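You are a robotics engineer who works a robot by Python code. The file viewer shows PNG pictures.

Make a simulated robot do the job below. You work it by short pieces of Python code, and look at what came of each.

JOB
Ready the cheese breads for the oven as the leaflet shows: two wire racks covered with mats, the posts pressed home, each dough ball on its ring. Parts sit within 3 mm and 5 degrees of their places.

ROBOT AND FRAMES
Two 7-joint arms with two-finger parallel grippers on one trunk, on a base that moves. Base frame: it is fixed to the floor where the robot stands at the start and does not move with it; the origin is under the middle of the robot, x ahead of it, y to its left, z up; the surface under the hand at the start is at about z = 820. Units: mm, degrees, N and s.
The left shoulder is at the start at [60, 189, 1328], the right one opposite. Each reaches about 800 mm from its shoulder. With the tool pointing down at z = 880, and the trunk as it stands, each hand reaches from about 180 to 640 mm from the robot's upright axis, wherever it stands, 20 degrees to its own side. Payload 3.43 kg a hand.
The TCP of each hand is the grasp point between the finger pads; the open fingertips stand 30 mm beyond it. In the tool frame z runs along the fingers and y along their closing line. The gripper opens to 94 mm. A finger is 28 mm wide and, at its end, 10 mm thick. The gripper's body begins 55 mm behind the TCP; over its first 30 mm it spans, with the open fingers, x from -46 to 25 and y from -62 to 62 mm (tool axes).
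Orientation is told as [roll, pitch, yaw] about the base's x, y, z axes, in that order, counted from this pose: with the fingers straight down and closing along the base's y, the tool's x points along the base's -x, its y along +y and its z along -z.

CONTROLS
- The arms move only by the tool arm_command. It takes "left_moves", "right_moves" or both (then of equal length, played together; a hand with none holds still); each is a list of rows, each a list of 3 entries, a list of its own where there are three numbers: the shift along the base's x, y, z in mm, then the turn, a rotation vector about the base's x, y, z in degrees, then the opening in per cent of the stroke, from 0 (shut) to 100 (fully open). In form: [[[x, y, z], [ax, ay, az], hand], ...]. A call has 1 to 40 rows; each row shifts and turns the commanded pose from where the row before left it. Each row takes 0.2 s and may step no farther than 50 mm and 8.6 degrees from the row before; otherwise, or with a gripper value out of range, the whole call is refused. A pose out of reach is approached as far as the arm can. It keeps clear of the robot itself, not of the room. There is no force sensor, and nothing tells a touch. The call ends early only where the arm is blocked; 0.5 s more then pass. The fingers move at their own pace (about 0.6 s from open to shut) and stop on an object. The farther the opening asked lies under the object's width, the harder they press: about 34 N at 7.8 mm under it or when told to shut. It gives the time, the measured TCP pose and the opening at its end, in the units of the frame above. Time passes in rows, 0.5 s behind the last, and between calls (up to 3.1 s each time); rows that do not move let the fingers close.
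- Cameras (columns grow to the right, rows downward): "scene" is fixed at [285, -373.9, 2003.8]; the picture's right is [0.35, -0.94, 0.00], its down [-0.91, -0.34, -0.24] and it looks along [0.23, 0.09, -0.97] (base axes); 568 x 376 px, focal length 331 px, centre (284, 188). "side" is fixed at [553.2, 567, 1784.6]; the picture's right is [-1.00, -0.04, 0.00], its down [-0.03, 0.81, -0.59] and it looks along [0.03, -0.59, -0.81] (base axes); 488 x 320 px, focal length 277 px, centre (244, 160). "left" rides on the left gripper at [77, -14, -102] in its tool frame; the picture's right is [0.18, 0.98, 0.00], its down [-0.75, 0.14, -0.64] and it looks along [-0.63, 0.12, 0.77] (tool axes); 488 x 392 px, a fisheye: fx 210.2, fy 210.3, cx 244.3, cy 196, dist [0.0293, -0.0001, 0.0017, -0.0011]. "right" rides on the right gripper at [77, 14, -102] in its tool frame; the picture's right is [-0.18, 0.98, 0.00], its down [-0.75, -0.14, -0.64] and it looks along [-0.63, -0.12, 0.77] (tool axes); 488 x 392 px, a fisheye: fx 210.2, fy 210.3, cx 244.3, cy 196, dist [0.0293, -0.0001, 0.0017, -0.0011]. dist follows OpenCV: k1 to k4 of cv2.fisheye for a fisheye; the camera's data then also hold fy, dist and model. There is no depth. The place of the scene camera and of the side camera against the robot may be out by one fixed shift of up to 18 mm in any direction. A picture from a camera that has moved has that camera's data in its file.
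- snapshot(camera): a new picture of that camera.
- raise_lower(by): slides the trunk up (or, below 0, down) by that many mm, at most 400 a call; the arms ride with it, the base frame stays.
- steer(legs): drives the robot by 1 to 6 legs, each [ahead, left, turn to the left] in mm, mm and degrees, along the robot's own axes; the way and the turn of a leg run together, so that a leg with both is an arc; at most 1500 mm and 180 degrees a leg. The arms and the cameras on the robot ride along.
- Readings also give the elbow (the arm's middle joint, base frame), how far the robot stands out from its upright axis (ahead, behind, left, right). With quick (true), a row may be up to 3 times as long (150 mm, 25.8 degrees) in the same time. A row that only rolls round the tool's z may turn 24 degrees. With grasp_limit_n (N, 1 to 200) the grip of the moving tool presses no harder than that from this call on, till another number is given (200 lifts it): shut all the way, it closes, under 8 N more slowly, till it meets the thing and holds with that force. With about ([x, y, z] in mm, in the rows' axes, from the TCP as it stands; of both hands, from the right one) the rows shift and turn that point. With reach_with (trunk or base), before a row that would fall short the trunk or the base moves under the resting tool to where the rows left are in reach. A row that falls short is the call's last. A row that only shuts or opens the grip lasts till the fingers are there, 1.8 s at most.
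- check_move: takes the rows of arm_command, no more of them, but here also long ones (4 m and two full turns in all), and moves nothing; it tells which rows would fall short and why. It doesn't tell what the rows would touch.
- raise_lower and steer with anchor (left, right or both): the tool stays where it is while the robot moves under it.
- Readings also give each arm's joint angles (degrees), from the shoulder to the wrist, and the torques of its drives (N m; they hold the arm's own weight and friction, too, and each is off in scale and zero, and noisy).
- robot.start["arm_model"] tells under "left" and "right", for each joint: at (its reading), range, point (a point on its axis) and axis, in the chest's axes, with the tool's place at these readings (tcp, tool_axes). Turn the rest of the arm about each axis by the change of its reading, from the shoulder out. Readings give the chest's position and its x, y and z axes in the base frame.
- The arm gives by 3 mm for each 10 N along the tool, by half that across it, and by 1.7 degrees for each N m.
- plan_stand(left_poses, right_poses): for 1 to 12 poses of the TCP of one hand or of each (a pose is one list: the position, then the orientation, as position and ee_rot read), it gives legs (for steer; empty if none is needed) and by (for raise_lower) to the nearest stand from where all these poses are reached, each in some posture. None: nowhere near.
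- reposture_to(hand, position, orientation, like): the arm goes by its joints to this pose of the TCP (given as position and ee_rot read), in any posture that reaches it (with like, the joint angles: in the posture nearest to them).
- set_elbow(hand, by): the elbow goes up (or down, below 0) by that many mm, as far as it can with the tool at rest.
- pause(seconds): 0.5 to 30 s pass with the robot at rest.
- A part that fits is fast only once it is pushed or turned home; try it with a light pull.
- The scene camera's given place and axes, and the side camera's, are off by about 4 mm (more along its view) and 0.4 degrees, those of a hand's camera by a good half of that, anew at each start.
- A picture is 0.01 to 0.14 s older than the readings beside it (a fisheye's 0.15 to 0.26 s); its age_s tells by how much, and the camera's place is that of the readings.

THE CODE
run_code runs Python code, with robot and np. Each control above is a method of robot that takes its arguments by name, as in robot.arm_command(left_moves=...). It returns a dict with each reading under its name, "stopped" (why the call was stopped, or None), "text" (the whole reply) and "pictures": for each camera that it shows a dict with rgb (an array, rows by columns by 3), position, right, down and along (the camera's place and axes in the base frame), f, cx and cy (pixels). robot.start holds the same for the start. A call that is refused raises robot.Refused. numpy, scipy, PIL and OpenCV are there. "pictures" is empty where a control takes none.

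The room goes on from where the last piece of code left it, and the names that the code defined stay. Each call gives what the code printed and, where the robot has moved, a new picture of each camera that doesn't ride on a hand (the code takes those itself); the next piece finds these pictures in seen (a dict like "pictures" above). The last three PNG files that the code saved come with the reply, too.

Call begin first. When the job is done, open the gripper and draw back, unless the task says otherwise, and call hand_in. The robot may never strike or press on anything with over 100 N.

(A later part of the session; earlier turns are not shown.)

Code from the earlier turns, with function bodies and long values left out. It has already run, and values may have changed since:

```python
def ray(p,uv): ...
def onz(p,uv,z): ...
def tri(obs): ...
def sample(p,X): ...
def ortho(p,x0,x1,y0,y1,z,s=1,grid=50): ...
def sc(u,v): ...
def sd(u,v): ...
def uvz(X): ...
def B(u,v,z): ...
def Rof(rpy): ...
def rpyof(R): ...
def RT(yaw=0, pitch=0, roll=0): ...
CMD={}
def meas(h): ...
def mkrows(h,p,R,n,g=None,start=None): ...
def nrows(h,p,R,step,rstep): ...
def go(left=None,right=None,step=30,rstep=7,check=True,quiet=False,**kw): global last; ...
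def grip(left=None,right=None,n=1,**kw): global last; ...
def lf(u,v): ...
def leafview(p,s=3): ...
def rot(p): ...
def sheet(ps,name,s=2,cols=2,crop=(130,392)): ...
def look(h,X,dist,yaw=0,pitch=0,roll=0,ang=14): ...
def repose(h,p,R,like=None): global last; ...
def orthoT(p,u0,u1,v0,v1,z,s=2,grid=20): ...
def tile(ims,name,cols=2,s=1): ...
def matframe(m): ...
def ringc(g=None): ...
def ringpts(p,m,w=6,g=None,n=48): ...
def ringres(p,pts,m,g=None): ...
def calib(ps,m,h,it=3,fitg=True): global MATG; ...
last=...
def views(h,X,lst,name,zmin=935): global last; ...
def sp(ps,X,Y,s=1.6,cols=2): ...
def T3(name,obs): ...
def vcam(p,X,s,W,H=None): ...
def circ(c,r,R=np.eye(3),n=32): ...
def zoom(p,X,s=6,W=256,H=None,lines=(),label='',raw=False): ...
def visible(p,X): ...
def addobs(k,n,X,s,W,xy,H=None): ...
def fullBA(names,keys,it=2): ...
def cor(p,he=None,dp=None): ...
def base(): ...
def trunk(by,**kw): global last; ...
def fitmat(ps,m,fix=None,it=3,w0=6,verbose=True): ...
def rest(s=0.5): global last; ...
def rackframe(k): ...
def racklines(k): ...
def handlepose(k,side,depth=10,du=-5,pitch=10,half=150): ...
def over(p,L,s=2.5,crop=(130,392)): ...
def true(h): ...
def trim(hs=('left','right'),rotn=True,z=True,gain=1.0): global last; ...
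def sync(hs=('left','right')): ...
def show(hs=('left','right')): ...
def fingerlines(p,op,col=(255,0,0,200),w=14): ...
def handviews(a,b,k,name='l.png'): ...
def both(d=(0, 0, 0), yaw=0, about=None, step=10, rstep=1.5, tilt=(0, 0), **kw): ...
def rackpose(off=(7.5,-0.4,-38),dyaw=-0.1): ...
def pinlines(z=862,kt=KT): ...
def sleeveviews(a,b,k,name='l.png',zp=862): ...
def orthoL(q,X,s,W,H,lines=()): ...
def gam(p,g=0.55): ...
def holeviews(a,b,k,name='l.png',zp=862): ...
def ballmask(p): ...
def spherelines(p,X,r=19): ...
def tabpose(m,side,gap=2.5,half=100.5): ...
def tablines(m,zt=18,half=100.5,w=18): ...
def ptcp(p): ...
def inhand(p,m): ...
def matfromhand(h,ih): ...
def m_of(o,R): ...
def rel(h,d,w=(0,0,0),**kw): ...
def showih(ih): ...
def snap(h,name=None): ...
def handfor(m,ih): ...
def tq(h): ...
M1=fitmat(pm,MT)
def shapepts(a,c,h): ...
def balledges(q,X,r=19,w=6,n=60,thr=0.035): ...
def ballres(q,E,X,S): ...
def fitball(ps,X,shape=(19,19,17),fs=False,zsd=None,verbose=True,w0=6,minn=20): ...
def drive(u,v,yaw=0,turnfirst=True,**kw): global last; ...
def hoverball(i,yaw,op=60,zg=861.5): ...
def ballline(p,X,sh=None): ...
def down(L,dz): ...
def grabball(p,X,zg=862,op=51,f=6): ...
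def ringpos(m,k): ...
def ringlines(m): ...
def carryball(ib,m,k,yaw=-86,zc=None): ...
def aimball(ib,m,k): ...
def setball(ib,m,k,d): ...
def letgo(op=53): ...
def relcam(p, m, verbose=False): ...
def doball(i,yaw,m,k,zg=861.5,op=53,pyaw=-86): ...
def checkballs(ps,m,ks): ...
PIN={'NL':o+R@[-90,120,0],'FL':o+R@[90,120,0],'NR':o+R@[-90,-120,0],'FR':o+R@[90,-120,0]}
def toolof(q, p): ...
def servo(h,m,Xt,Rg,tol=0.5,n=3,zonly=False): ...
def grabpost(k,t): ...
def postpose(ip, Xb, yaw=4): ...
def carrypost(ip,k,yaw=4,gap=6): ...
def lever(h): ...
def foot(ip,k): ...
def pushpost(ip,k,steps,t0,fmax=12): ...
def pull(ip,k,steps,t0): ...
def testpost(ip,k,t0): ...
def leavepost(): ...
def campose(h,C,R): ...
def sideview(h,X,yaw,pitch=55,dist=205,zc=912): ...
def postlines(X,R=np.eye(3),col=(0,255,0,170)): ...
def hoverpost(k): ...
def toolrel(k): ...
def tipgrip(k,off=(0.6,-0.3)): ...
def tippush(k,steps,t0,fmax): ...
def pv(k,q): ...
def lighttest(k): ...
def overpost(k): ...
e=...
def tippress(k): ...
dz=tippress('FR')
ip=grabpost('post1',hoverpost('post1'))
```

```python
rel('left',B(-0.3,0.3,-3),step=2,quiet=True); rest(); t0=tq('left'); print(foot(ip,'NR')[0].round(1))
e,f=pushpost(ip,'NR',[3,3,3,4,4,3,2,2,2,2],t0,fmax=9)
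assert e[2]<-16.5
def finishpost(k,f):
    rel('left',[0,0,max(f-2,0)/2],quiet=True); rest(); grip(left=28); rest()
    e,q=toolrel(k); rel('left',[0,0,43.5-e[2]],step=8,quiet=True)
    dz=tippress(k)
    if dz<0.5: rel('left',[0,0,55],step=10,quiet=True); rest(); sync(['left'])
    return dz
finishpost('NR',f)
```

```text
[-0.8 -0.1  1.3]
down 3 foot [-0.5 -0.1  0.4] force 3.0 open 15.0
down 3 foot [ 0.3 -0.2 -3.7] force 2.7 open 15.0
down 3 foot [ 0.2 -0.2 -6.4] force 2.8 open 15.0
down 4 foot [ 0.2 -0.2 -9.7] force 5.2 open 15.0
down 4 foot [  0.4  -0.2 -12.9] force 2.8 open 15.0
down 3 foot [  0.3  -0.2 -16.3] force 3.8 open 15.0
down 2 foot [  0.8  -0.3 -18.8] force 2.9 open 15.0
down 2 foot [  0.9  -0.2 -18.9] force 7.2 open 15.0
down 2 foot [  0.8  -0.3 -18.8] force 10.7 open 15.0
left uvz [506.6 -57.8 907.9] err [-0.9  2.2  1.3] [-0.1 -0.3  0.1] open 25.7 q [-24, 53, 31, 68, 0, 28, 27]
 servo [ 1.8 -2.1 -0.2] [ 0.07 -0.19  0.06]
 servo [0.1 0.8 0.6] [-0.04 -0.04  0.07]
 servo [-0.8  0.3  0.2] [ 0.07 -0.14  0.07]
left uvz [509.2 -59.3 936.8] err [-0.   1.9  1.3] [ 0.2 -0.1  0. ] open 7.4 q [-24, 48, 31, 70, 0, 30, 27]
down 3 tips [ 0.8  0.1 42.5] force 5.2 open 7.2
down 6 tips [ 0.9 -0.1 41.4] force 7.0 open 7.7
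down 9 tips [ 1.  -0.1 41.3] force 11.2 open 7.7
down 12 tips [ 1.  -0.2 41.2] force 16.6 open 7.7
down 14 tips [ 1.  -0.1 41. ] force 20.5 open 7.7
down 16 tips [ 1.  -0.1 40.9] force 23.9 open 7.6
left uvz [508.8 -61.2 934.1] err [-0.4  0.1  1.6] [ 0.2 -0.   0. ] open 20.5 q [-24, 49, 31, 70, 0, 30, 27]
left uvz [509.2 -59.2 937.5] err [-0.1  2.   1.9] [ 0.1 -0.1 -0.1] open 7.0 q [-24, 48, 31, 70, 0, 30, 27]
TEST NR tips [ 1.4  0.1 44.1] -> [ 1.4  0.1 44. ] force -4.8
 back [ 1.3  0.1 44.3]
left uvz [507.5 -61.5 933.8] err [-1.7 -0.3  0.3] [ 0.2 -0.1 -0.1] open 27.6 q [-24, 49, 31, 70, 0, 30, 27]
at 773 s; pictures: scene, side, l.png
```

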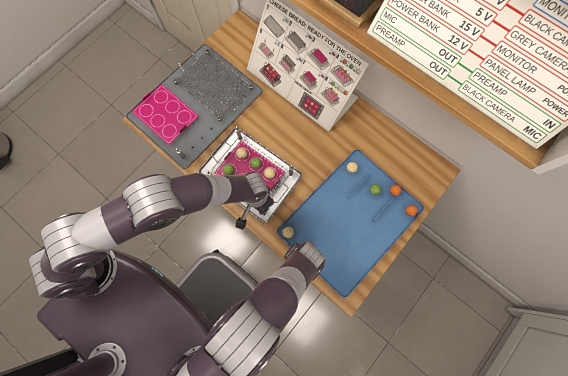

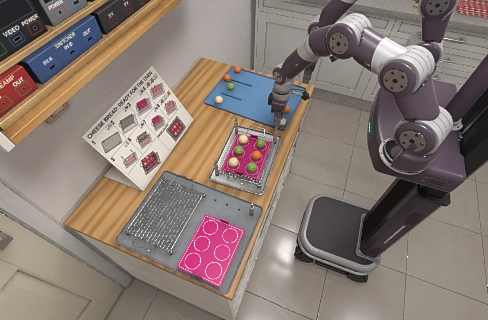

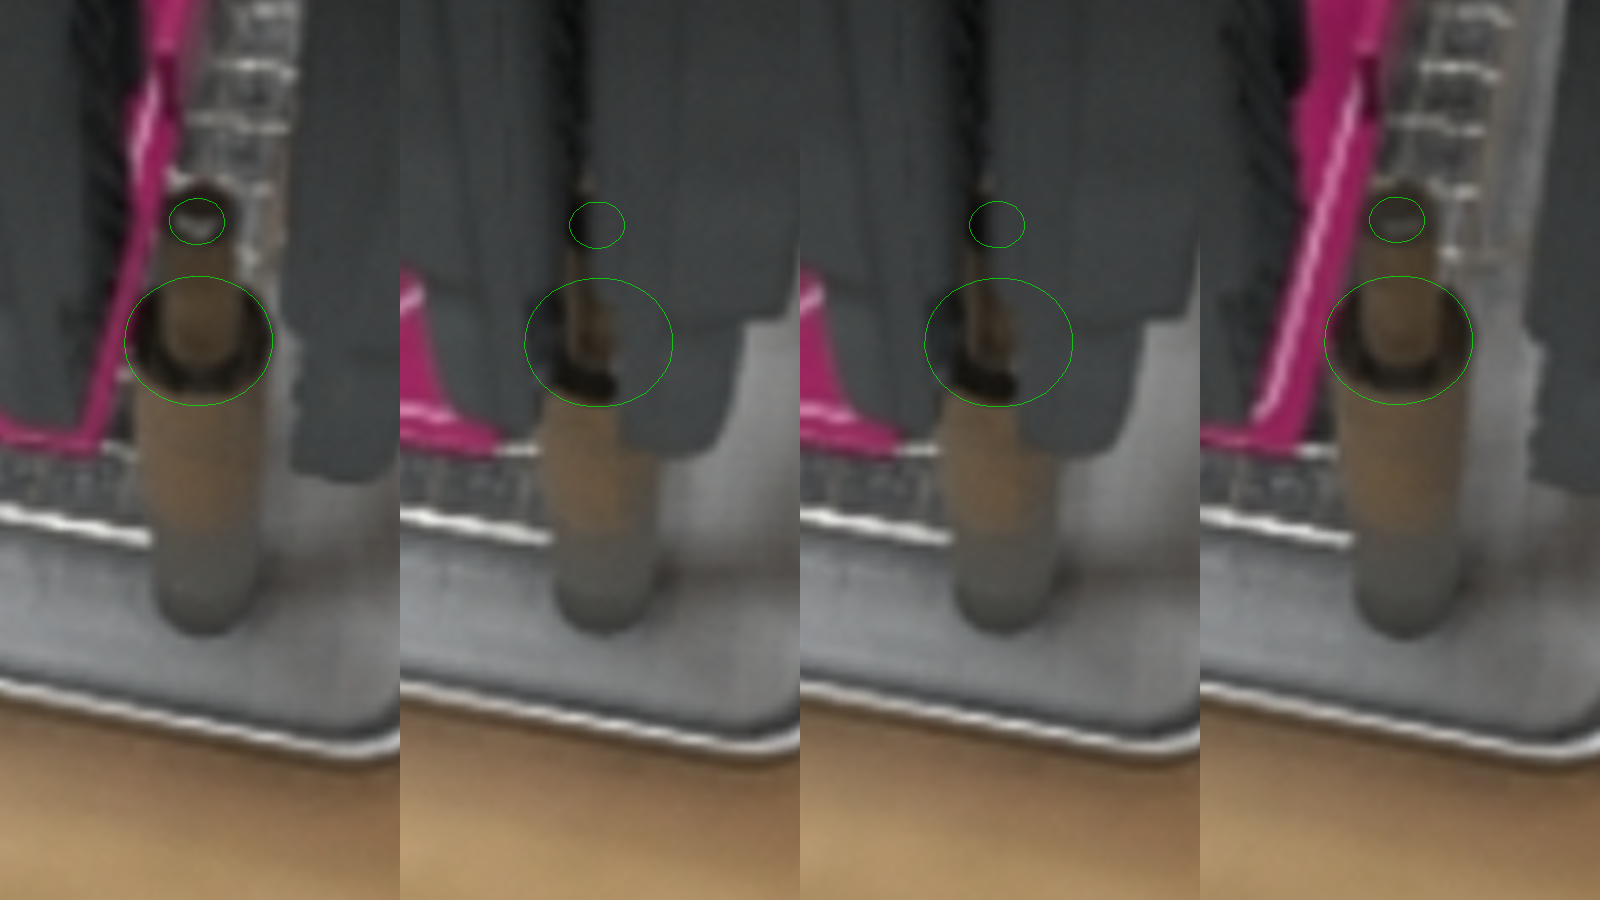

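```python
ip=grabpost('post0',hoverpost('post0'))
assert 14<last['left_opening']<17
carrypost(ip,'NL')
```

```text
left uvz [509.1 -60.8 987.8] err [ 0.4  1.5 -3.4] [ 0.1  0.  -0. ] open 31.7 q [-24, 41, 30, 74, 0, 35, 27]
left uvz [480.4 304.  941. ] err [ 1.   0.5 -1. ] [ 0.1 -0.1  0.3] open 31.7 q [25, 44, 34, 76, 0, 26, -26]
mat [559.17 474.24 835.08  -1.31   0.3    0.01] n [251] rms 0.28
[ 0.8  0.7 34.9]
 servo [-2.7  0.1  0.3] [ 0.06  0.   -0.23]
 servo [ 0.2 -0.3  0.6] [ 0.05 -0.   -0.22]
left uvz [479.6 302.5 888.2] err [ 3.4 -0.4 -0.2] [ 0.2 -0.1  0.3] open 15.4 q [25, 52, 34, 70, 0, 23, -26]
left uvz [479.6 302.4 888.2] err [ 3.4 -0.5 -0.2] [ 0.1 -0.1  0.3] open 14.7 q [25, 52, 34, 70, 0, 23, -26]
left uvz [479.6 302.5 888.2] err [ 3.4 -0.4 -0.2] [ 0.1 -0.1  0.3] open 14.7 q [25, 52, 34, 70, 0, 23, -26]
post in hand [ -0.1  -0.5 -18.3]
left uvz [477.1 302.6 913.2] err [ 0.9 -0.3 -0.2] [0.2 0.  0.3] open 14.7 q [25, 48, 34, 73, 0, 24, -26]
 servo [-1.5  1.7  0. ] [ 0.14 -0.04 -0.49]
 servo [-0.7 -0.2  0.1] [ 0.14 -0.11  0.02]
 servo [ 0.7  0.8 -0. ] [ 0.14 -0.17  0.01]
 servo [-0.5  0.6  0.1] [ 0.13 -0.13  0.01]
 servo [-0.3 -0.5  0.1] [ 0.1  -0.16 -0.  ]
 servo [-0.3 -0.5  0.2] [ 0.1  -0.16 -0.01]
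 servo [ 0.1 -0.5  0.8] [ 0.1  -0.17  0.02]
left uvz [493.  180.9 931.5] err [ 2.2  0.9 -0.9] [-0.2 -0.2  0.2] open 14.7 q [8, 41, 37, 80, 0, 21, -6]
at 800 s; pictures: scene, side, g.png, l.png, l2.png
```

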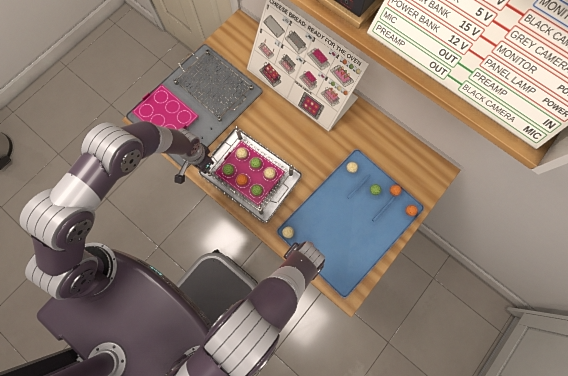

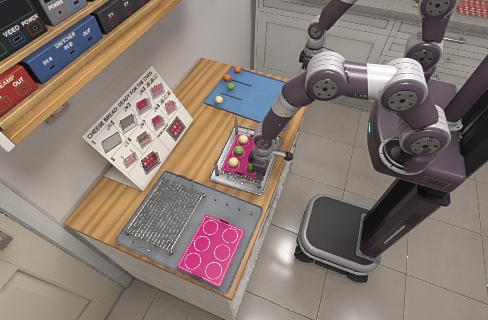

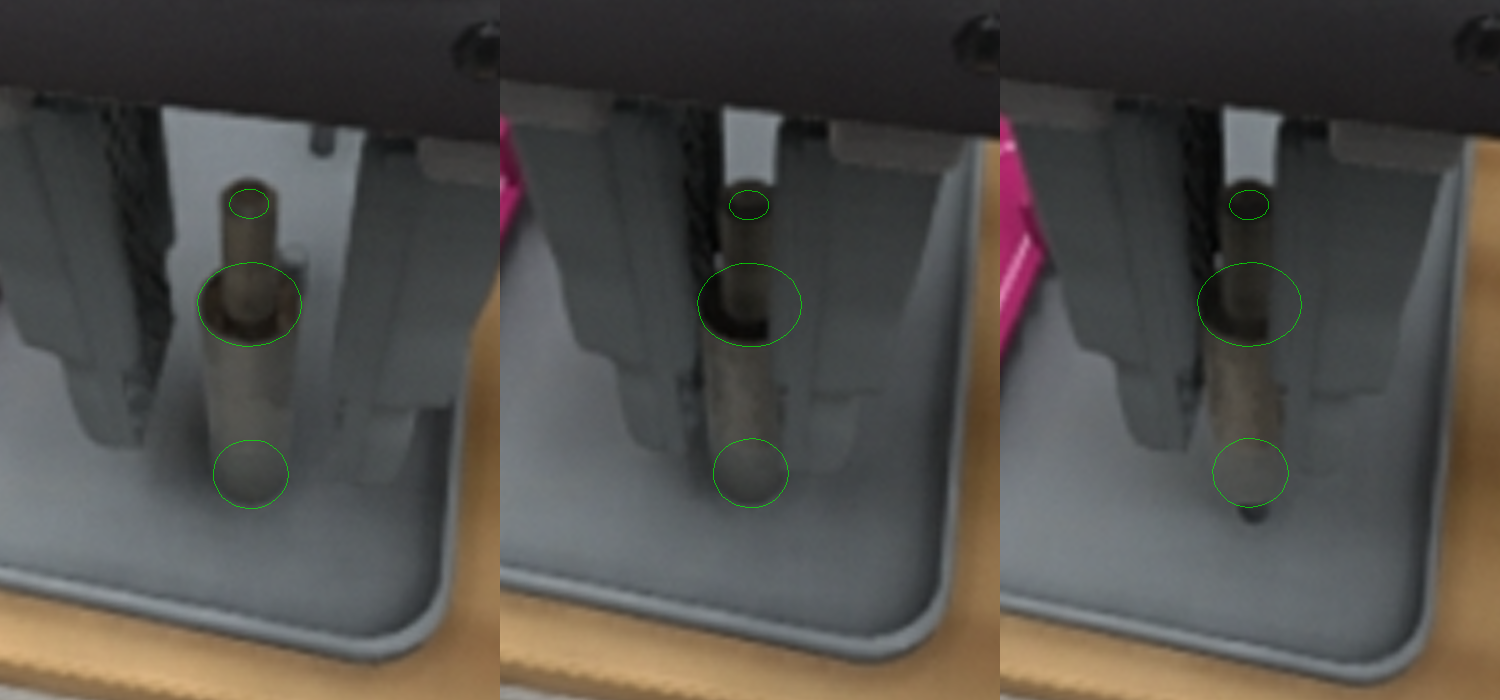

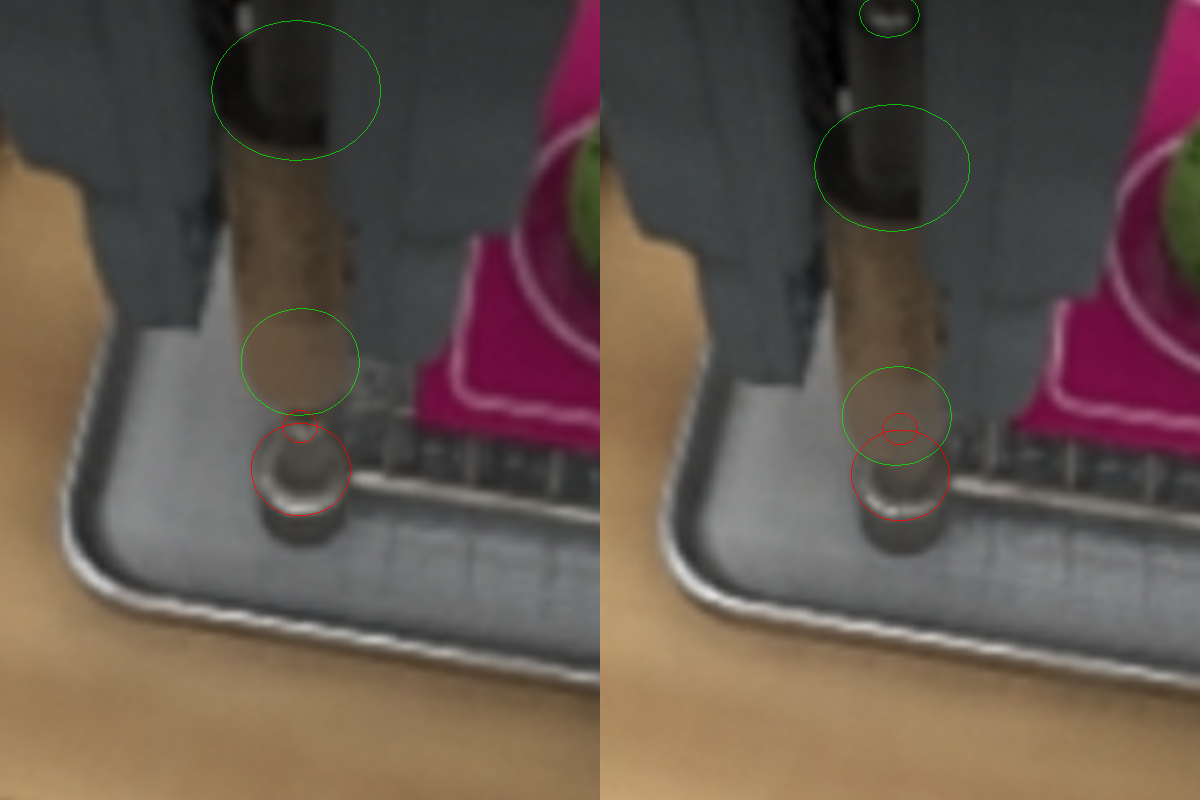

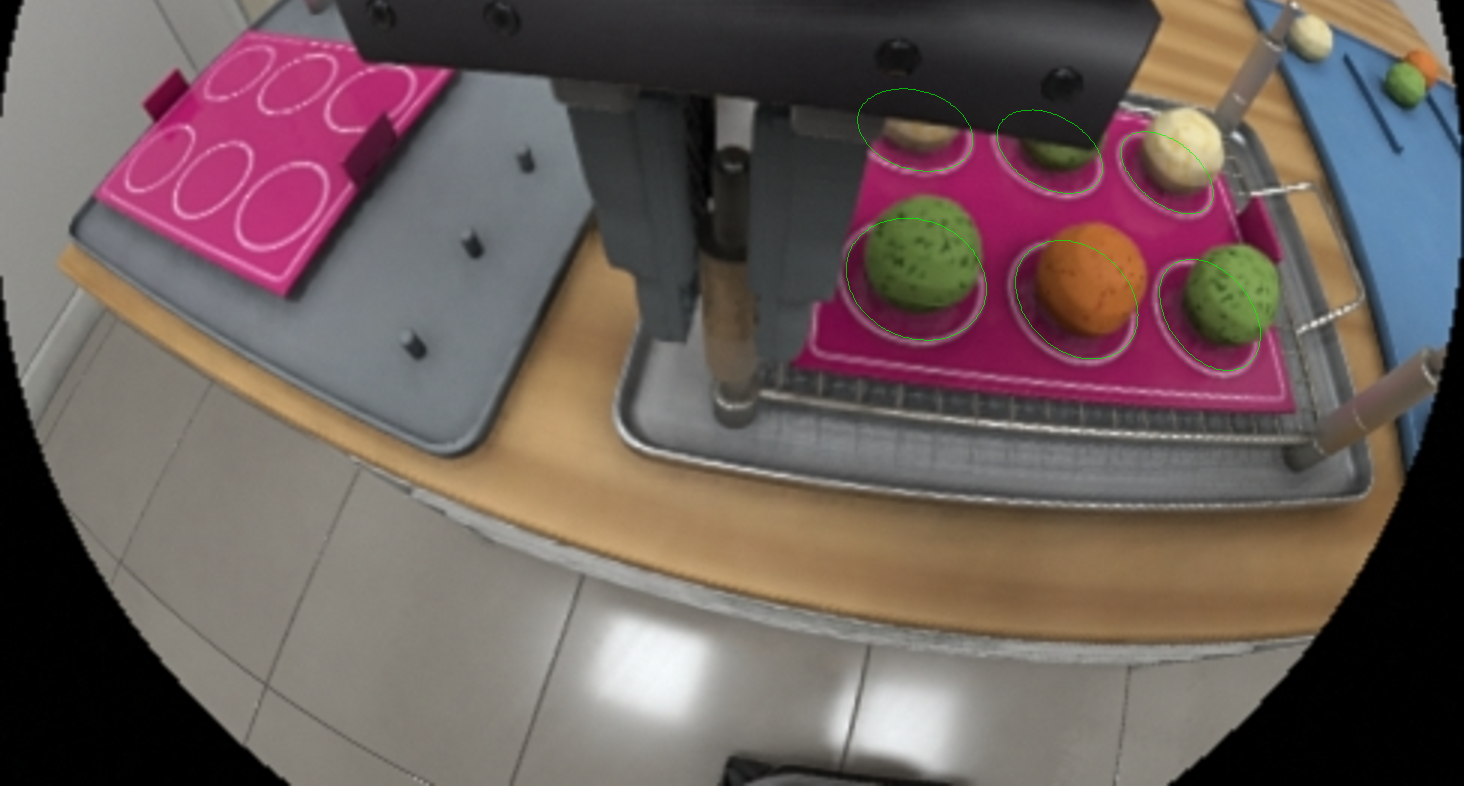

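```python
rel('left',B(0.2,-0.8,-3),step=2,quiet=True); rest(); t0=tq('left'); print(foot(ip,'NL')[0].round(1))
e,f=pushpost(ip,'NL',[3,3,3,4,4,3,2,2,2,2],t0,fmax=9)
assert e[2]<-16.5
finishpost('NL',f)
```

```text
[-0.1 -0.3  3.6]
down 3 foot [-0.1 -0.6  0.7] force -0.4 open 14.7
down 3 foot [ 0.2 -0.3 -2.8] force -1.2 open 14.7
down 3 foot [ 0.1 -0.3 -5.1] force -1.5 open 14.7
down 4 foot [ -0.2  -1.  -10.1] force -0.9 open 14.7
down 4 foot [ -0.3  -1.1 -12.8] force -0.4 open 14.7
down 3 foot [ -0.   -0.9 -17.3] force -4.0 open 14.7
down 2 foot [ -0.1  -0.9 -17.3] force -1.5 open 14.7
down 2 foot [ -0.1  -0.9 -17.2] force 5.7 open 14.7
down 2 foot [ -0.1  -0.9 -17.3] force 8.7 open 14.7
down 2 foot [ -0.1  -0.9 -17.3] force 10.5 open 14.7
left uvz [492.7 180.7 907.3] err [1.6 1.5 1.6] [-0.2 -0.1  0. ] open 26.6 q [8, 45, 38, 77, 0, 19, -5]
 servo [ 0.4 -0.6  1.1] [-0.07 -0.25 -0.18]
 servo [ 1.   0.6 -0. ] [-0.05 -0.25 -0.18]
 servo [ 0.5 -0.4 -0.8] [ 0.05 -0.26 -0.19]
left uvz [494.2 180.2 936.8] err [2.  1.  0.9] [-0.  -0.2  0.1] open 6.9 q [8, 40, 37, 81, 0, 22, -5]
down 3 tips [ 0.3 -0.4 44. ] force 6.1 open 6.9
down 6 tips [ 0.3 -0.5 44. ] force 10.1 open 6.9
down 9 tips [ 0.5 -0.5 43.6] force 16.6 open 6.9
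down 12 tips [ 0.6 -0.5 42.2] force 20.5 open 6.9
down 14 tips [ 0.7 -0.5 42.1] force 26.4 open 6.9
left uvz [492.9 180.8 934.9] err [0.7 1.6 2. ] [-0.  -0.1  0.2] open 20.7 q [8, 41, 37, 80, 0, 22, -5]
left uvz [493.5 180.6 935.3] err [1.3 1.4 0.7] [-0.   0.   0.2] open 6.7 q [8, 41, 37, 80, 0, 22, -5]
TEST NL tips [-0.3 -0.5 43. ] -> [-0.3 -0.5 43. ] force -5.5
 back [-0.2 -0.5 43. ]
left uvz [492.5 181.2 930.7] err [ 0.3  2.  -1.8] [0.2 0.  0.2] open 28.0 q [8, 41, 37, 80, 0, 21, -4]
at 839 s; pictures: scene, side, l.png
```

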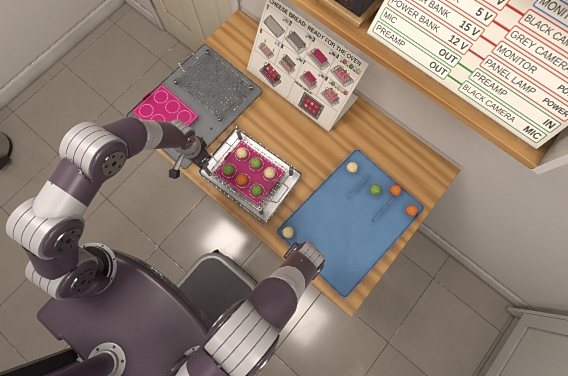

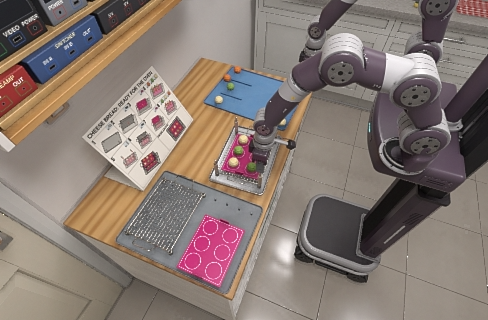

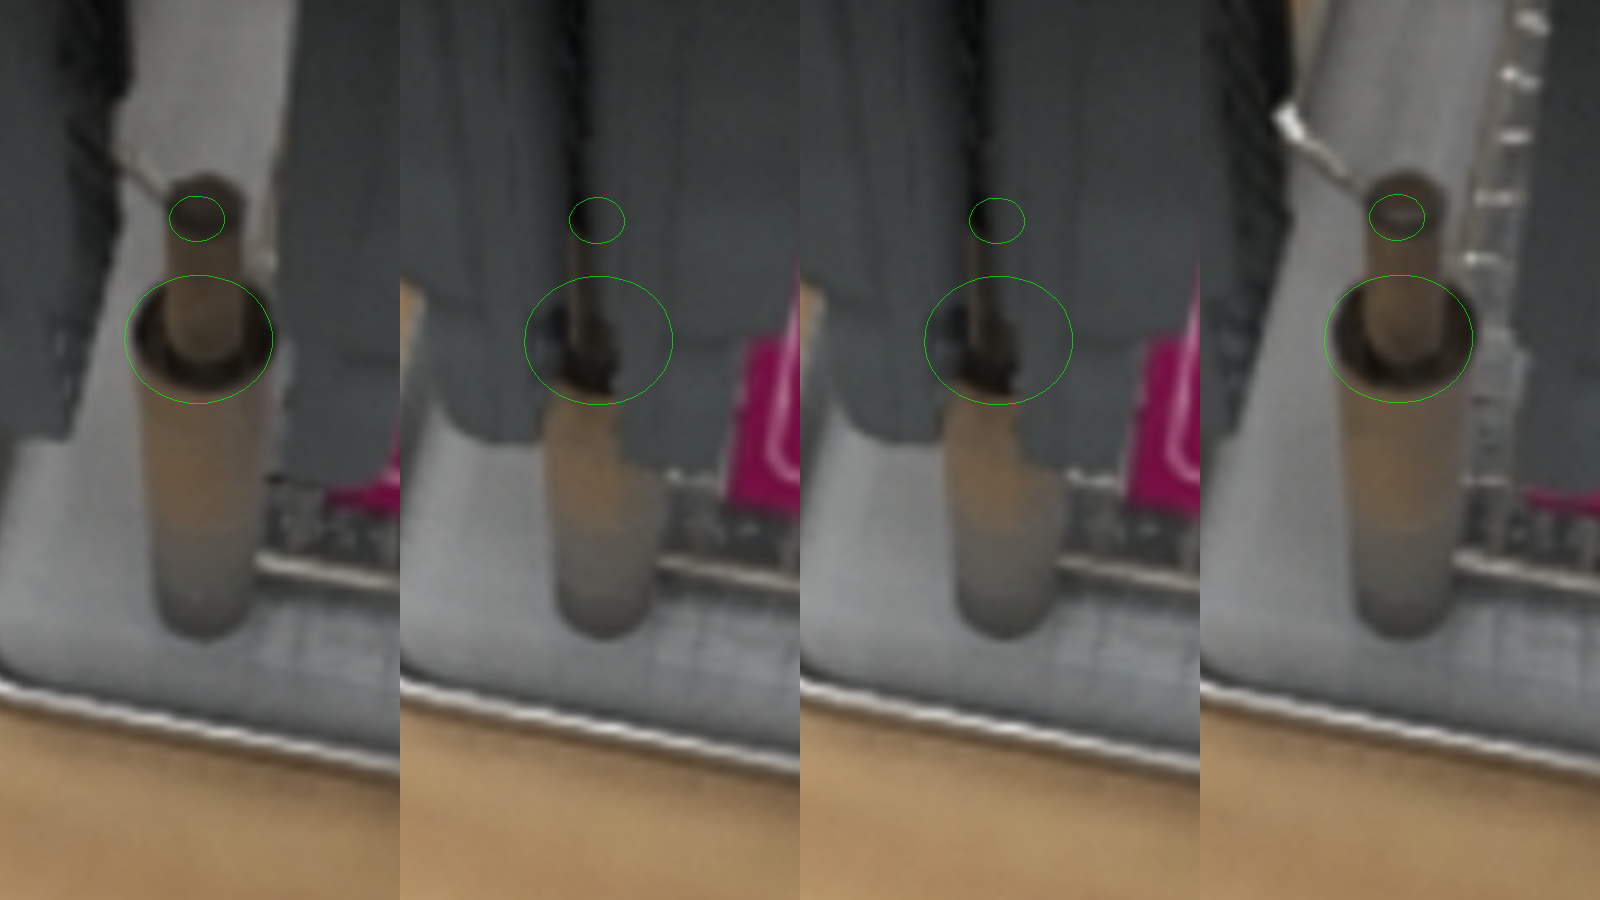

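```python
go(left=(CMD['left'][0]*[1,1,0]+[0,0,1000],None),quiet=True)
pm=views('left',B(590,64,846),[(265,4,0,0,B(570,80,846)),(265,-86,0,0,B(580,80,846)),(265,-130,0,0,B(570,70,846)),(265,94,0,0,B(580,50,846)),(265,135,0,0,B(565,60,846))],'lowb',zmin=995)
qs,out=checkballs(pm,M1,range(6))
ims=[]
for k,X in PIN.items():
    for i,q in enumerate(qs):
        if visible(pm[i],X+[0,0,64]): ims.append(zoom(q,X+[0,0,25],3.5,200,330,lines=postlines(X+[0,0,64.4]),label=k+' %d'%i,raw=True))
tile(ims,'l2.png',8)
sheet(pm,'l.png',1.1,3)
```

```text
left uvz [ 584.3   77.9 1001. ] err [ 1.3 -1.1 -0.1] [-0.1 -0.   0. ] open 28.0 q [-5, 47, 24, 66, 0, 42, 9]
left uvz [582.2  67.1 999.2] err [ 3.2  0.1 -1.9] [-0.4  0.2 -0.2] open 28.0 q [-6, 47, 24, 66, 0, 42, -81]
left uvz [ 564.1   60.2 1000.9] err [ 3.9 -1.1 -0.2] [-0.   0.4 -0.2] open 28.0 q [-8, 44, 27, 70, 0, 40, -123]
CHECK left hand would fall short: row 8, 9, 10, 11, 12, 13, 14, 15, 16, 17, 18, 19, 20 (row 8: joint 7 at its end (1 is at the shoulder); short by 1.0 mm and 5.0 degrees; another posture of the arm reaches the last pose; with reach_with the robot looks for a place from which the rows are in reach)
CHECK left hand would fall short: row 8, 9, 10, 11, 12, 13, 14 (row 8: joint 7 at its end (1 is at the shoulder); short by 1.0 mm and 5.0 degrees; another posture of the arm reaches the last pose; with reach_with the robot looks for a place from which the rows are in reach)
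ring 0 ball off [-1.  -0.4 -2.1]
ring 1 ball off [-0.2 -0.3 -1.4]
ring 2 ball off [-1.2  0.5 -0. ]
ring 3 ball off [-0.4 -0.4 -1.2]
ring 4 ball off [-1.3  0.6 -1. ]
ring 5 ball off [ 0.1 -0.9 -0.7]
at 848 s; pictures: scene, side, l2.png, l.png
```

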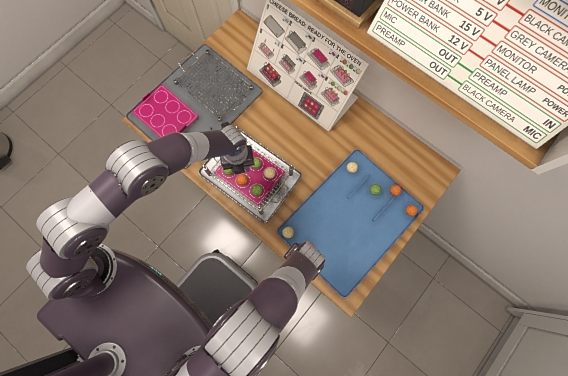

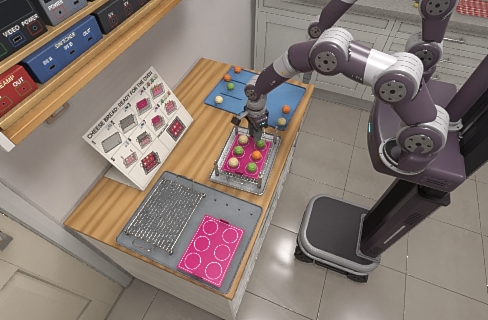

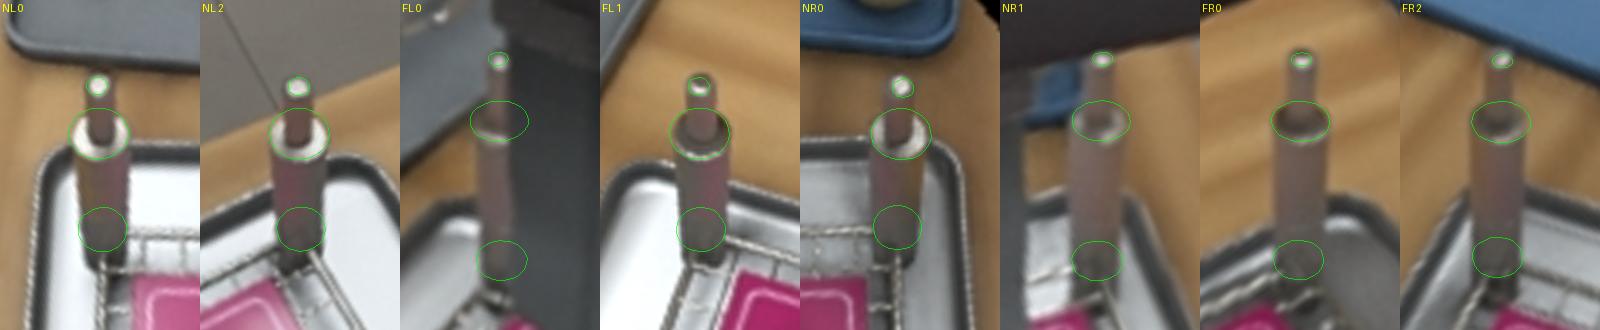

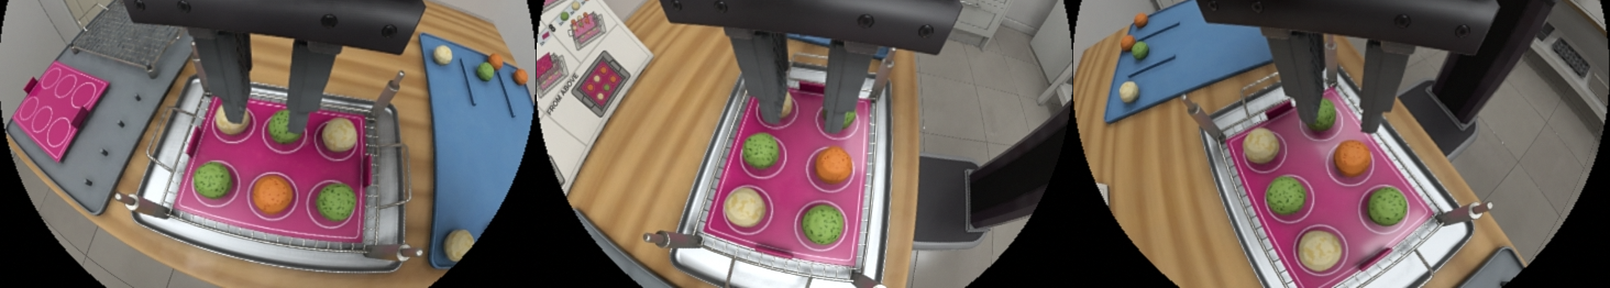

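```python
go(left=(B(530,80,1040),RT(-60,0)),quiet=True)
go(left=(B(535,80,1040),RT(0,0)),right=(B(535,-220,1040),RT(0,0)))
grip(left=22,right=22,grasp_limit_n=200)
drive(150,419,0)
K2=np.array([772.3,418.9,844,-1.24])
tl=handlepose(K2,1); tr=handlepose(K2,-1)
go(left=(tl[0]+[0,0,90],tl[1]),right=(tr[0]+[0,0,90],tr[1]))
go(left=(tl[0]+[0,0,22],tl[1]),right=(tr[0]+[0,0,22],tr[1]),step=14); trim(); rest()
a=snap('left','c0'); b=snap('right','d0')
ims=[]
for p,sd_ in ((a,1),(b,-1)):
    o,R=rackframe(K2)
    ims.append(zoom(p,o+R@[-35,140*sd_,25],5.5,750,1000,lines=racklines(K2)+fingerlines(p,last[p['hand']+'_opening'])))
tile(ims,'l.png')
```

```text
left uvz [ 538.8   79.9 1038.2] err [ 3.8 -0.1 -1.8] [ 0.   0.2 -0.2] open 28.0 q [-6, 34, 29, 79, 0, 39, 5]
right uvz [ 534.6 -221.1 1039.2] err [-0.4 -1.1 -0.8] [ 0.1  0.2 -0.1] open 18.8 q [-4, 29, 36, 75, 0, 40, 5]
left uvz [ 538.4   80.2 1038.3] err [ 3.4  0.2 -1.7] [-0.4 -0.3 -0.3] open 20.9 q [-5, 33, 29, 79, 1, 38, 4]
right uvz [ 534.2 -221.  1039.3] err [-0.8 -1.  -0.7] [ 0.1  0.3 -0.1] open 21.0 q [-4, 29, 36, 75, 0, 40, 5]
base [146.7 421.    1.2] stands [547.0, 259.0, 260.0, 259.0] chest z 1258.4
left uvz [ 649.1  574.7 1038.9] err [0. 0. 0.] [0. 0. 0.] open 20.9 q [-5, 33, 29, 79, 1, 38, 4]
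right uvz [ 649.2  274.6 1039.1] err [0. 0. 0.] [0. 0. 0.] open 21.0 q [-4, 29, 36, 75, 0, 40, 5]
left uvz [767.  566.2 970. ] err [-0.1 -2.8 -1.7] [-0.2  0.2  0.3] open 20.9 q [-6, 60, 20, 52, -1, 37, 4]
right uvz [761.5 268.2 972.1] err [ 0.9 -1.   0.4] [0.  0.2 0.1] open 21.0 q [-3, 55, 28, 51, -2, 36, 6]
left uvz [767.8 567.  904. ] err [ 0.8 -2.   0.3] [-0.2  0.2  0.3] open 20.9 q [-6, 71, 19, 46, -1, 34, 4]
right uvz [759.1 268.2 903.8] err [-1.5 -0.9  0.1] [0.  0.2 0.1] open 21.0 q [-3, 65, 27, 46, -2, 32, 7]
left uvz [765.4 570.1 902.8] err [-1.7  1.1 -0.9] [ 0.1 -0.2 -0.2] open 20.9 q [-5, 70, 19, 46, -1, 34, 4]
right uvz [759.8 269.9 904.8] err [-0.8  0.8  1.1] [0.  0.2 0.1] open 21.0 q [-3, 65, 26, 45, -2, 33, 7]
at 863 s; pictures: scene, side, l.png
```

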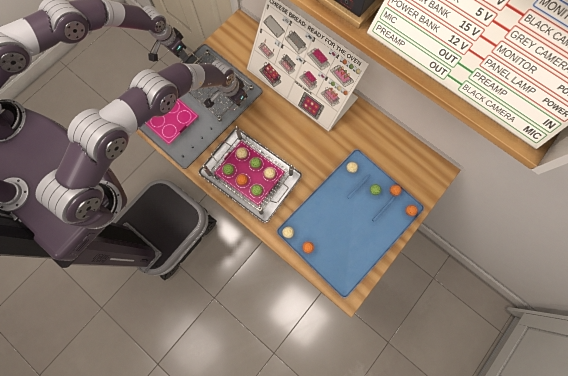

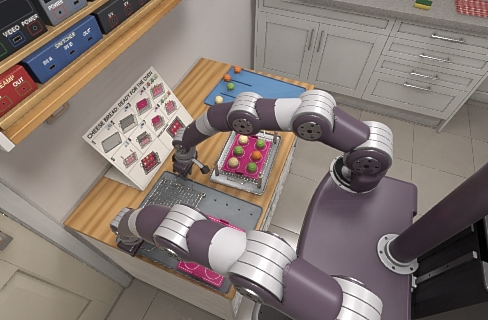

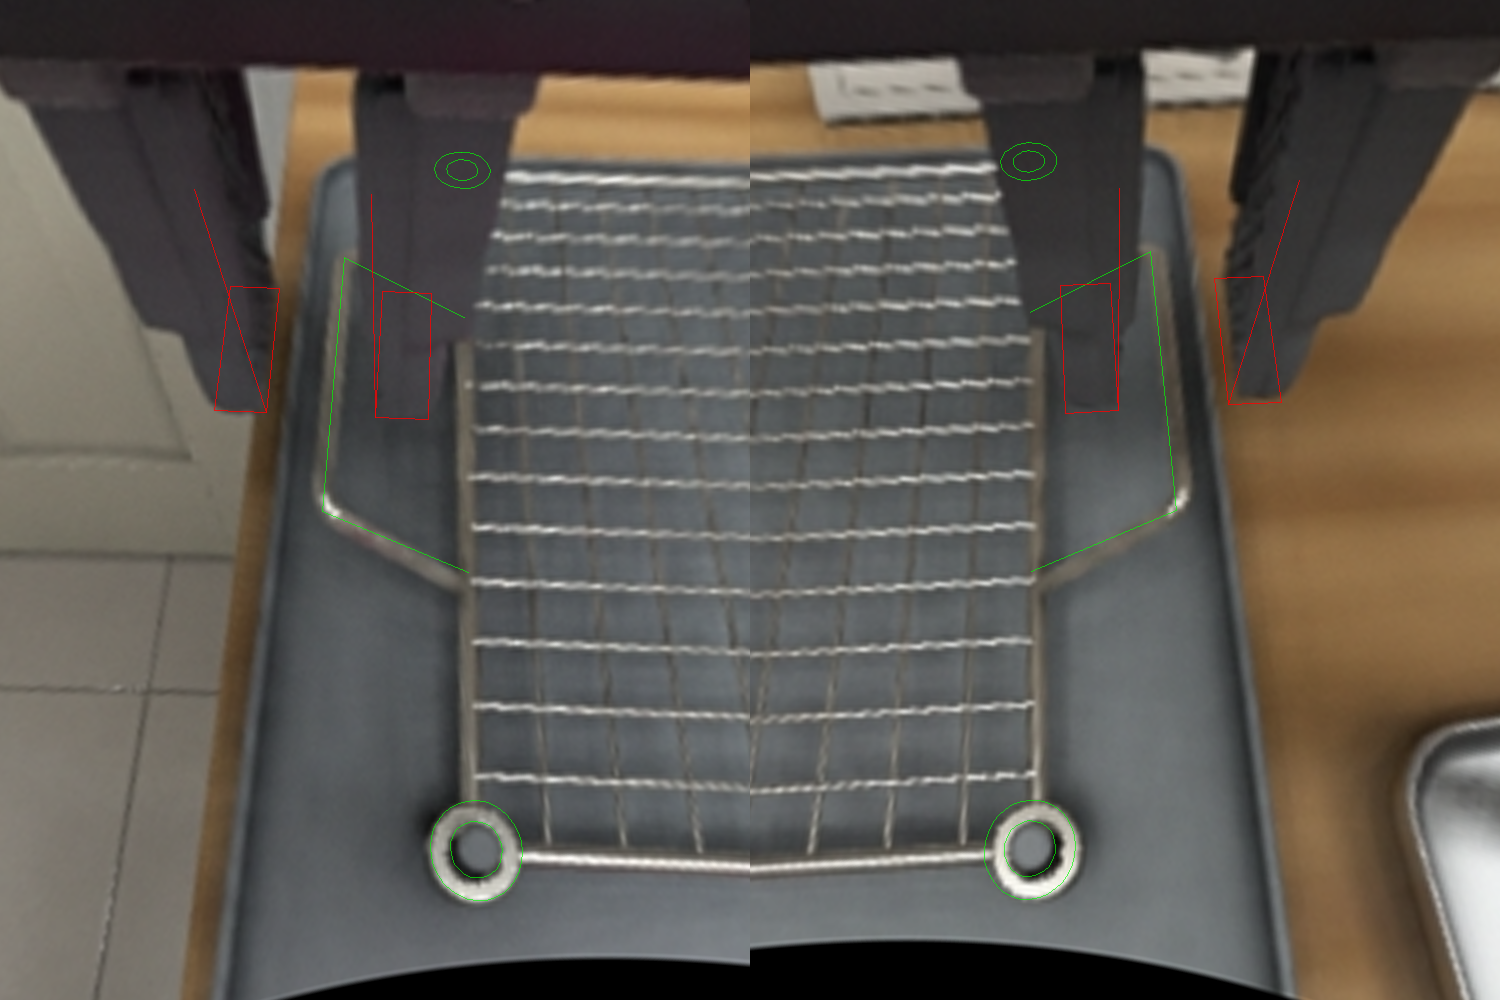

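```python
go(left=(tl[0]+B(0.5,-1,0),tl[1]),right=(tr[0]+B(0.5,0,-0.5),tr[1]),step=7)
grip(left=0,right=0,grasp_limit_n=30); rest(); show()
a=snap('left','c1'); b=snap('right','d1'); handviews(a,b,K2,'l0.png'); print(rackpose())
t0l,t0r=tq('left'),tq('right')
for s in (5,6,10):
    both((0,0,s),step=2); rest(); print(rackpose(),(tq('left')-t0l)[1].round(1),(tq('right')-t0r)[1].round(1))
a=snap('left','c2'); b=snap('right','d2'); handviews(a,b,K2+[0,0,21,0])
```

```text
left uvz [767.8 568.9 879.6] err [ 0.2  0.9 -2.1] [-0.  -0.1 -0.3] open 20.9 q [-6, 75, 18, 43, -1, 34, 4]
right uvz [762.1 269.7 880.9] err [ 1.   0.6 -0.3] [0.  0.2 0.1] open 21.0 q [-3, 71, 25, 42, -2, 32, 7]
left uvz [765.7 568.1 879.7] err [-1.9  0.  -2. ] [ 0.1 -0.2 -0. ] open 3.1 q [-6, 75, 18, 43, -1, 34, 4]
right uvz [762.3 269.6 879.2] err [ 1.3  0.5 -2. ] [ 0.1 -0.4  0.1] open 3.0 q [-3, 70, 26, 43, -2, 32, 7]
left uvz [765.8 568.1 879.8] err [-1.8  0.1 -1.9] [ 0.1 -0.2 -0. ] open 3.1 q [-6, 75, 18, 43, -1, 34, 4]
right uvz [762.3 269.6 879.3] err [ 1.3  0.5 -1.9] [ 0.2 -0.3  0.1] open 3.0 q [-3, 70, 25, 43, -2, 32, 7]
[771.54721053 418.37223501 841.55988771  -0.76002295]
left uvz [767.9 568.4 885.8] err [ 0.3  0.4 -0.9] [-0.  -0.1 -0.1] open 3.1 q [-6, 74, 18, 44, -1, 34, 4]
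right uvz [763.  270.3 884.6] err [ 2.   1.2 -1.6] [ 0.1 -0.2  0.1] open 3.0 q [-3, 69, 26, 43, -1, 32, 7]
[772.94583676 418.72668132 847.20988771  -1.01133101] -0.0 -0.0
left uvz [767.4 568.2 892.2] err [-0.1  0.1 -0.5] [-0.  -0.1 -0.1] open 3.1 q [-5, 73, 18, 45, -1, 34, 4]
right uvz [762.3 271.3 891.6] err [ 1.2  2.2 -0.6] [ 0.1 -0.2  0.1] open 3.0 q [-3, 68, 26, 44, -2, 32, 7]
[772.30206488 419.33788866 853.85988771  -1.09168567] -0.2 -0.4
left uvz [767.2 569.1 900.5] err [-0.3  1.  -2.2] [ 0.1 -0.1  0.1] open 3.1 q [-5, 71, 19, 46, -1, 34, 4]
right uvz [761.5 271.1 903. ] err [0.4 2.  0.8] [-0.  -0.2  0.2] open 3.0 q [-4, 66, 26, 45, -2, 32, 7]
[771.91810045 419.50289703 863.95988771  -1.23174466] -0.6 -0.1
at 871 s; pictures: scene, side, l0.png, l.png
```

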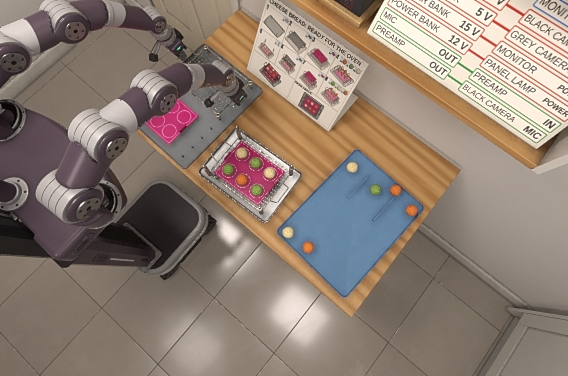

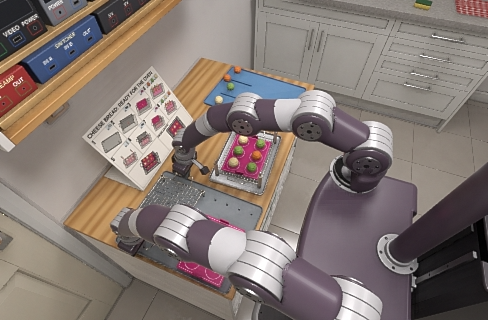

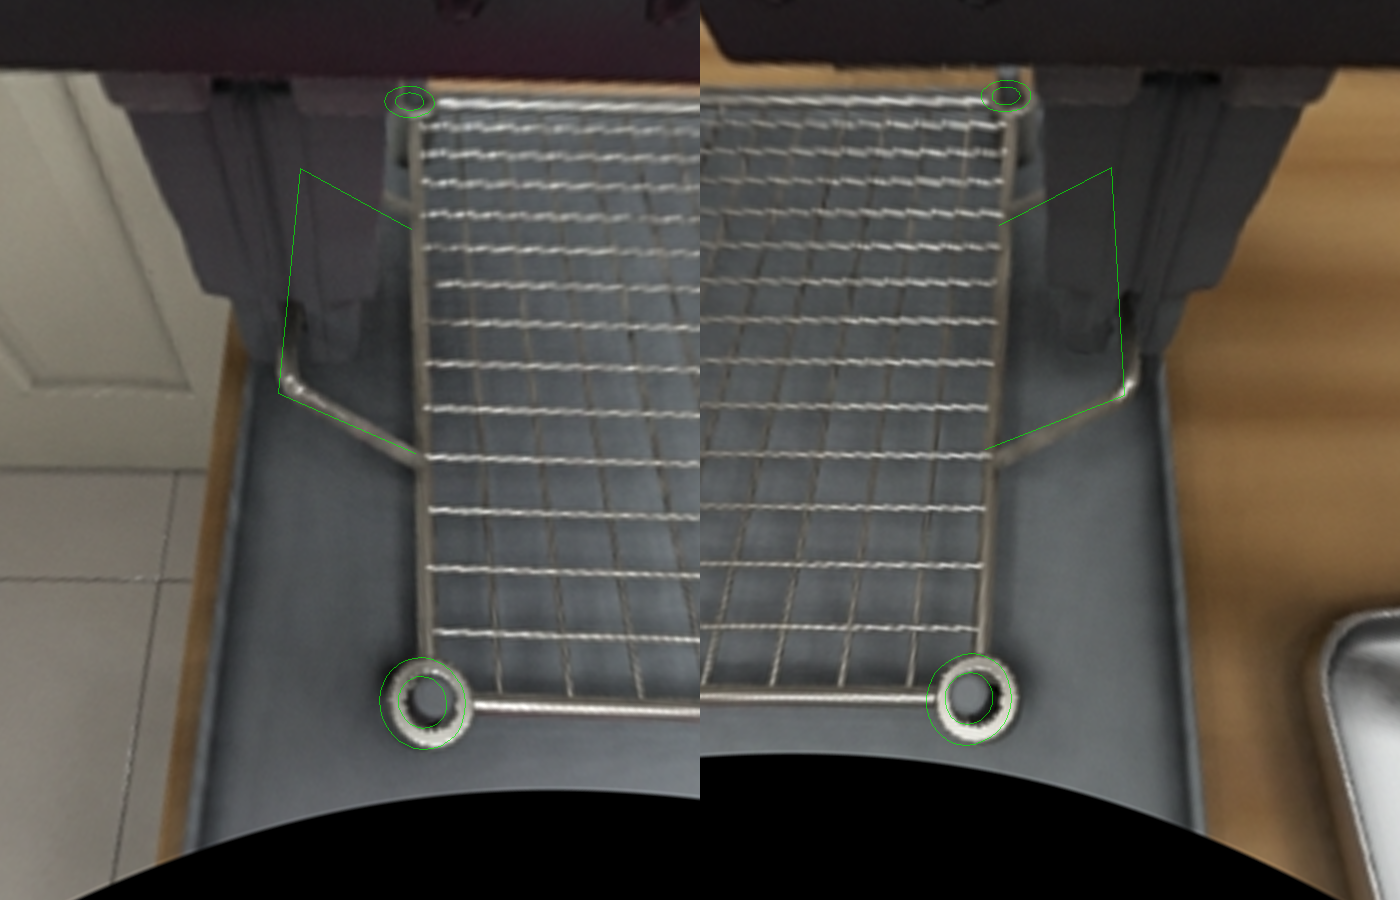

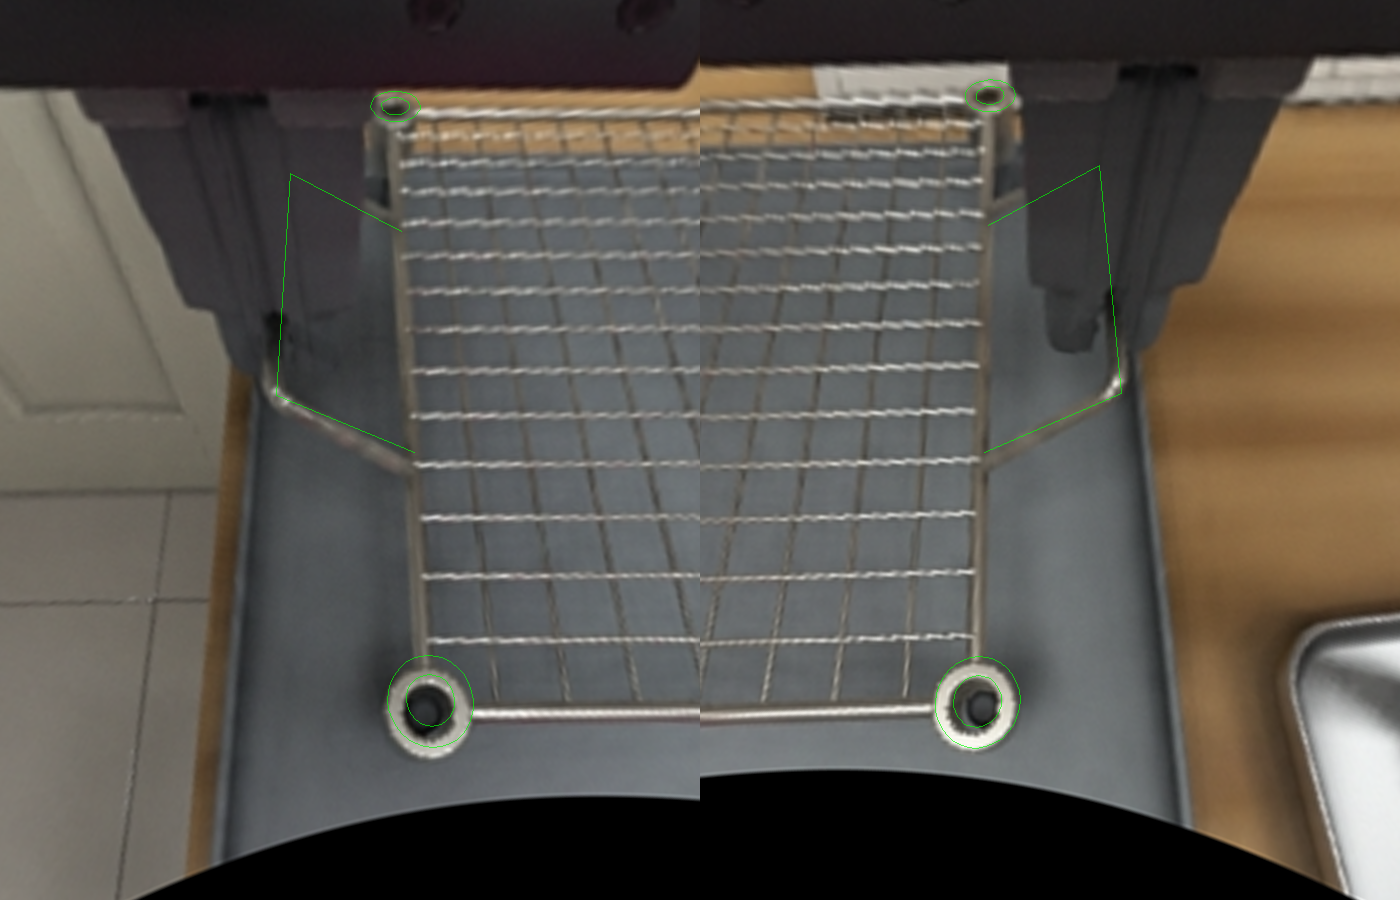

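```python
both((0,0,20),step=3)
both((0,0,90),step=12)
both((-80,0,0),yaw=5.1,step=15)
print(rackpose((7,-0.4,-36.3)))
drive(60,64,0,turnfirst=False)
k=rackpose((7,-0.4,-36.3)); print(k)
a=snap('left','c3'); b=snap('right','d3')
sheet([a,b],'l.png',3,1)
```

```text
left uvz [768.2 567.7 922. ] err [ 0.6 -0.4 -0.7] [ 0.1 -0.1 -0. ] open 3.1 q [-6, 68, 19, 48, -1, 35, 4]
right uvz [760.8 270.1 921.7] err [-0.3  1.  -0.5] [ 0.1 -0.   0.1] open 3.0 q [-3, 62, 27, 47, -2, 33, 7]
left uvz [ 767.9  569.  1012.3] err [ 0.3  0.9 -0.4] [ 0.1 -0.  -0. ] open 3.1 q [-6, 54, 20, 56, -1, 40, 4]
right uvz [ 760.7  271.7 1013.1] err [-0.3  2.6  0.9] [ 0.2 -0.1  0.1] open 3.0 q [-3, 49, 27, 55, -1, 39, 7]
left uvz [ 673.3  567.8 1012.2] err [-0.9  0.  -0.5] [-0.2  0.1 -0.1] open 3.1 q [-7, 34, 33, 79, -4, 24, 13]
right uvz [ 695.5  271.5 1012.2] err [1.1 2.1 0. ] [ 0.3  0.  -0. ] open 3.0 q [-4, 34, 37, 71, 0, 28, 1]
[691.42871259 419.77642024 975.90988771   4.1803803 ]
base [69.5 60.7  0.2] stands [578.0, 258.0, 262.0, 261.0] chest z 1258.9
left uvz [ 589.3  200.5 1012.1] err [0. 0. 0.] [0. 0. 0.] open 3.1 q [-7, 34, 33, 79, -4, 24, 13]
right uvz [ 606.9  -94.9 1011.7] err [0. 0. 0.] [0. 0. 0.] open 3.0 q [-4, 34, 37, 71, 0, 28, 1]
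[605.13092586  52.82498192 975.60988771   3.2979714 ]
at 880 s; pictures: scene, side, l.png
```

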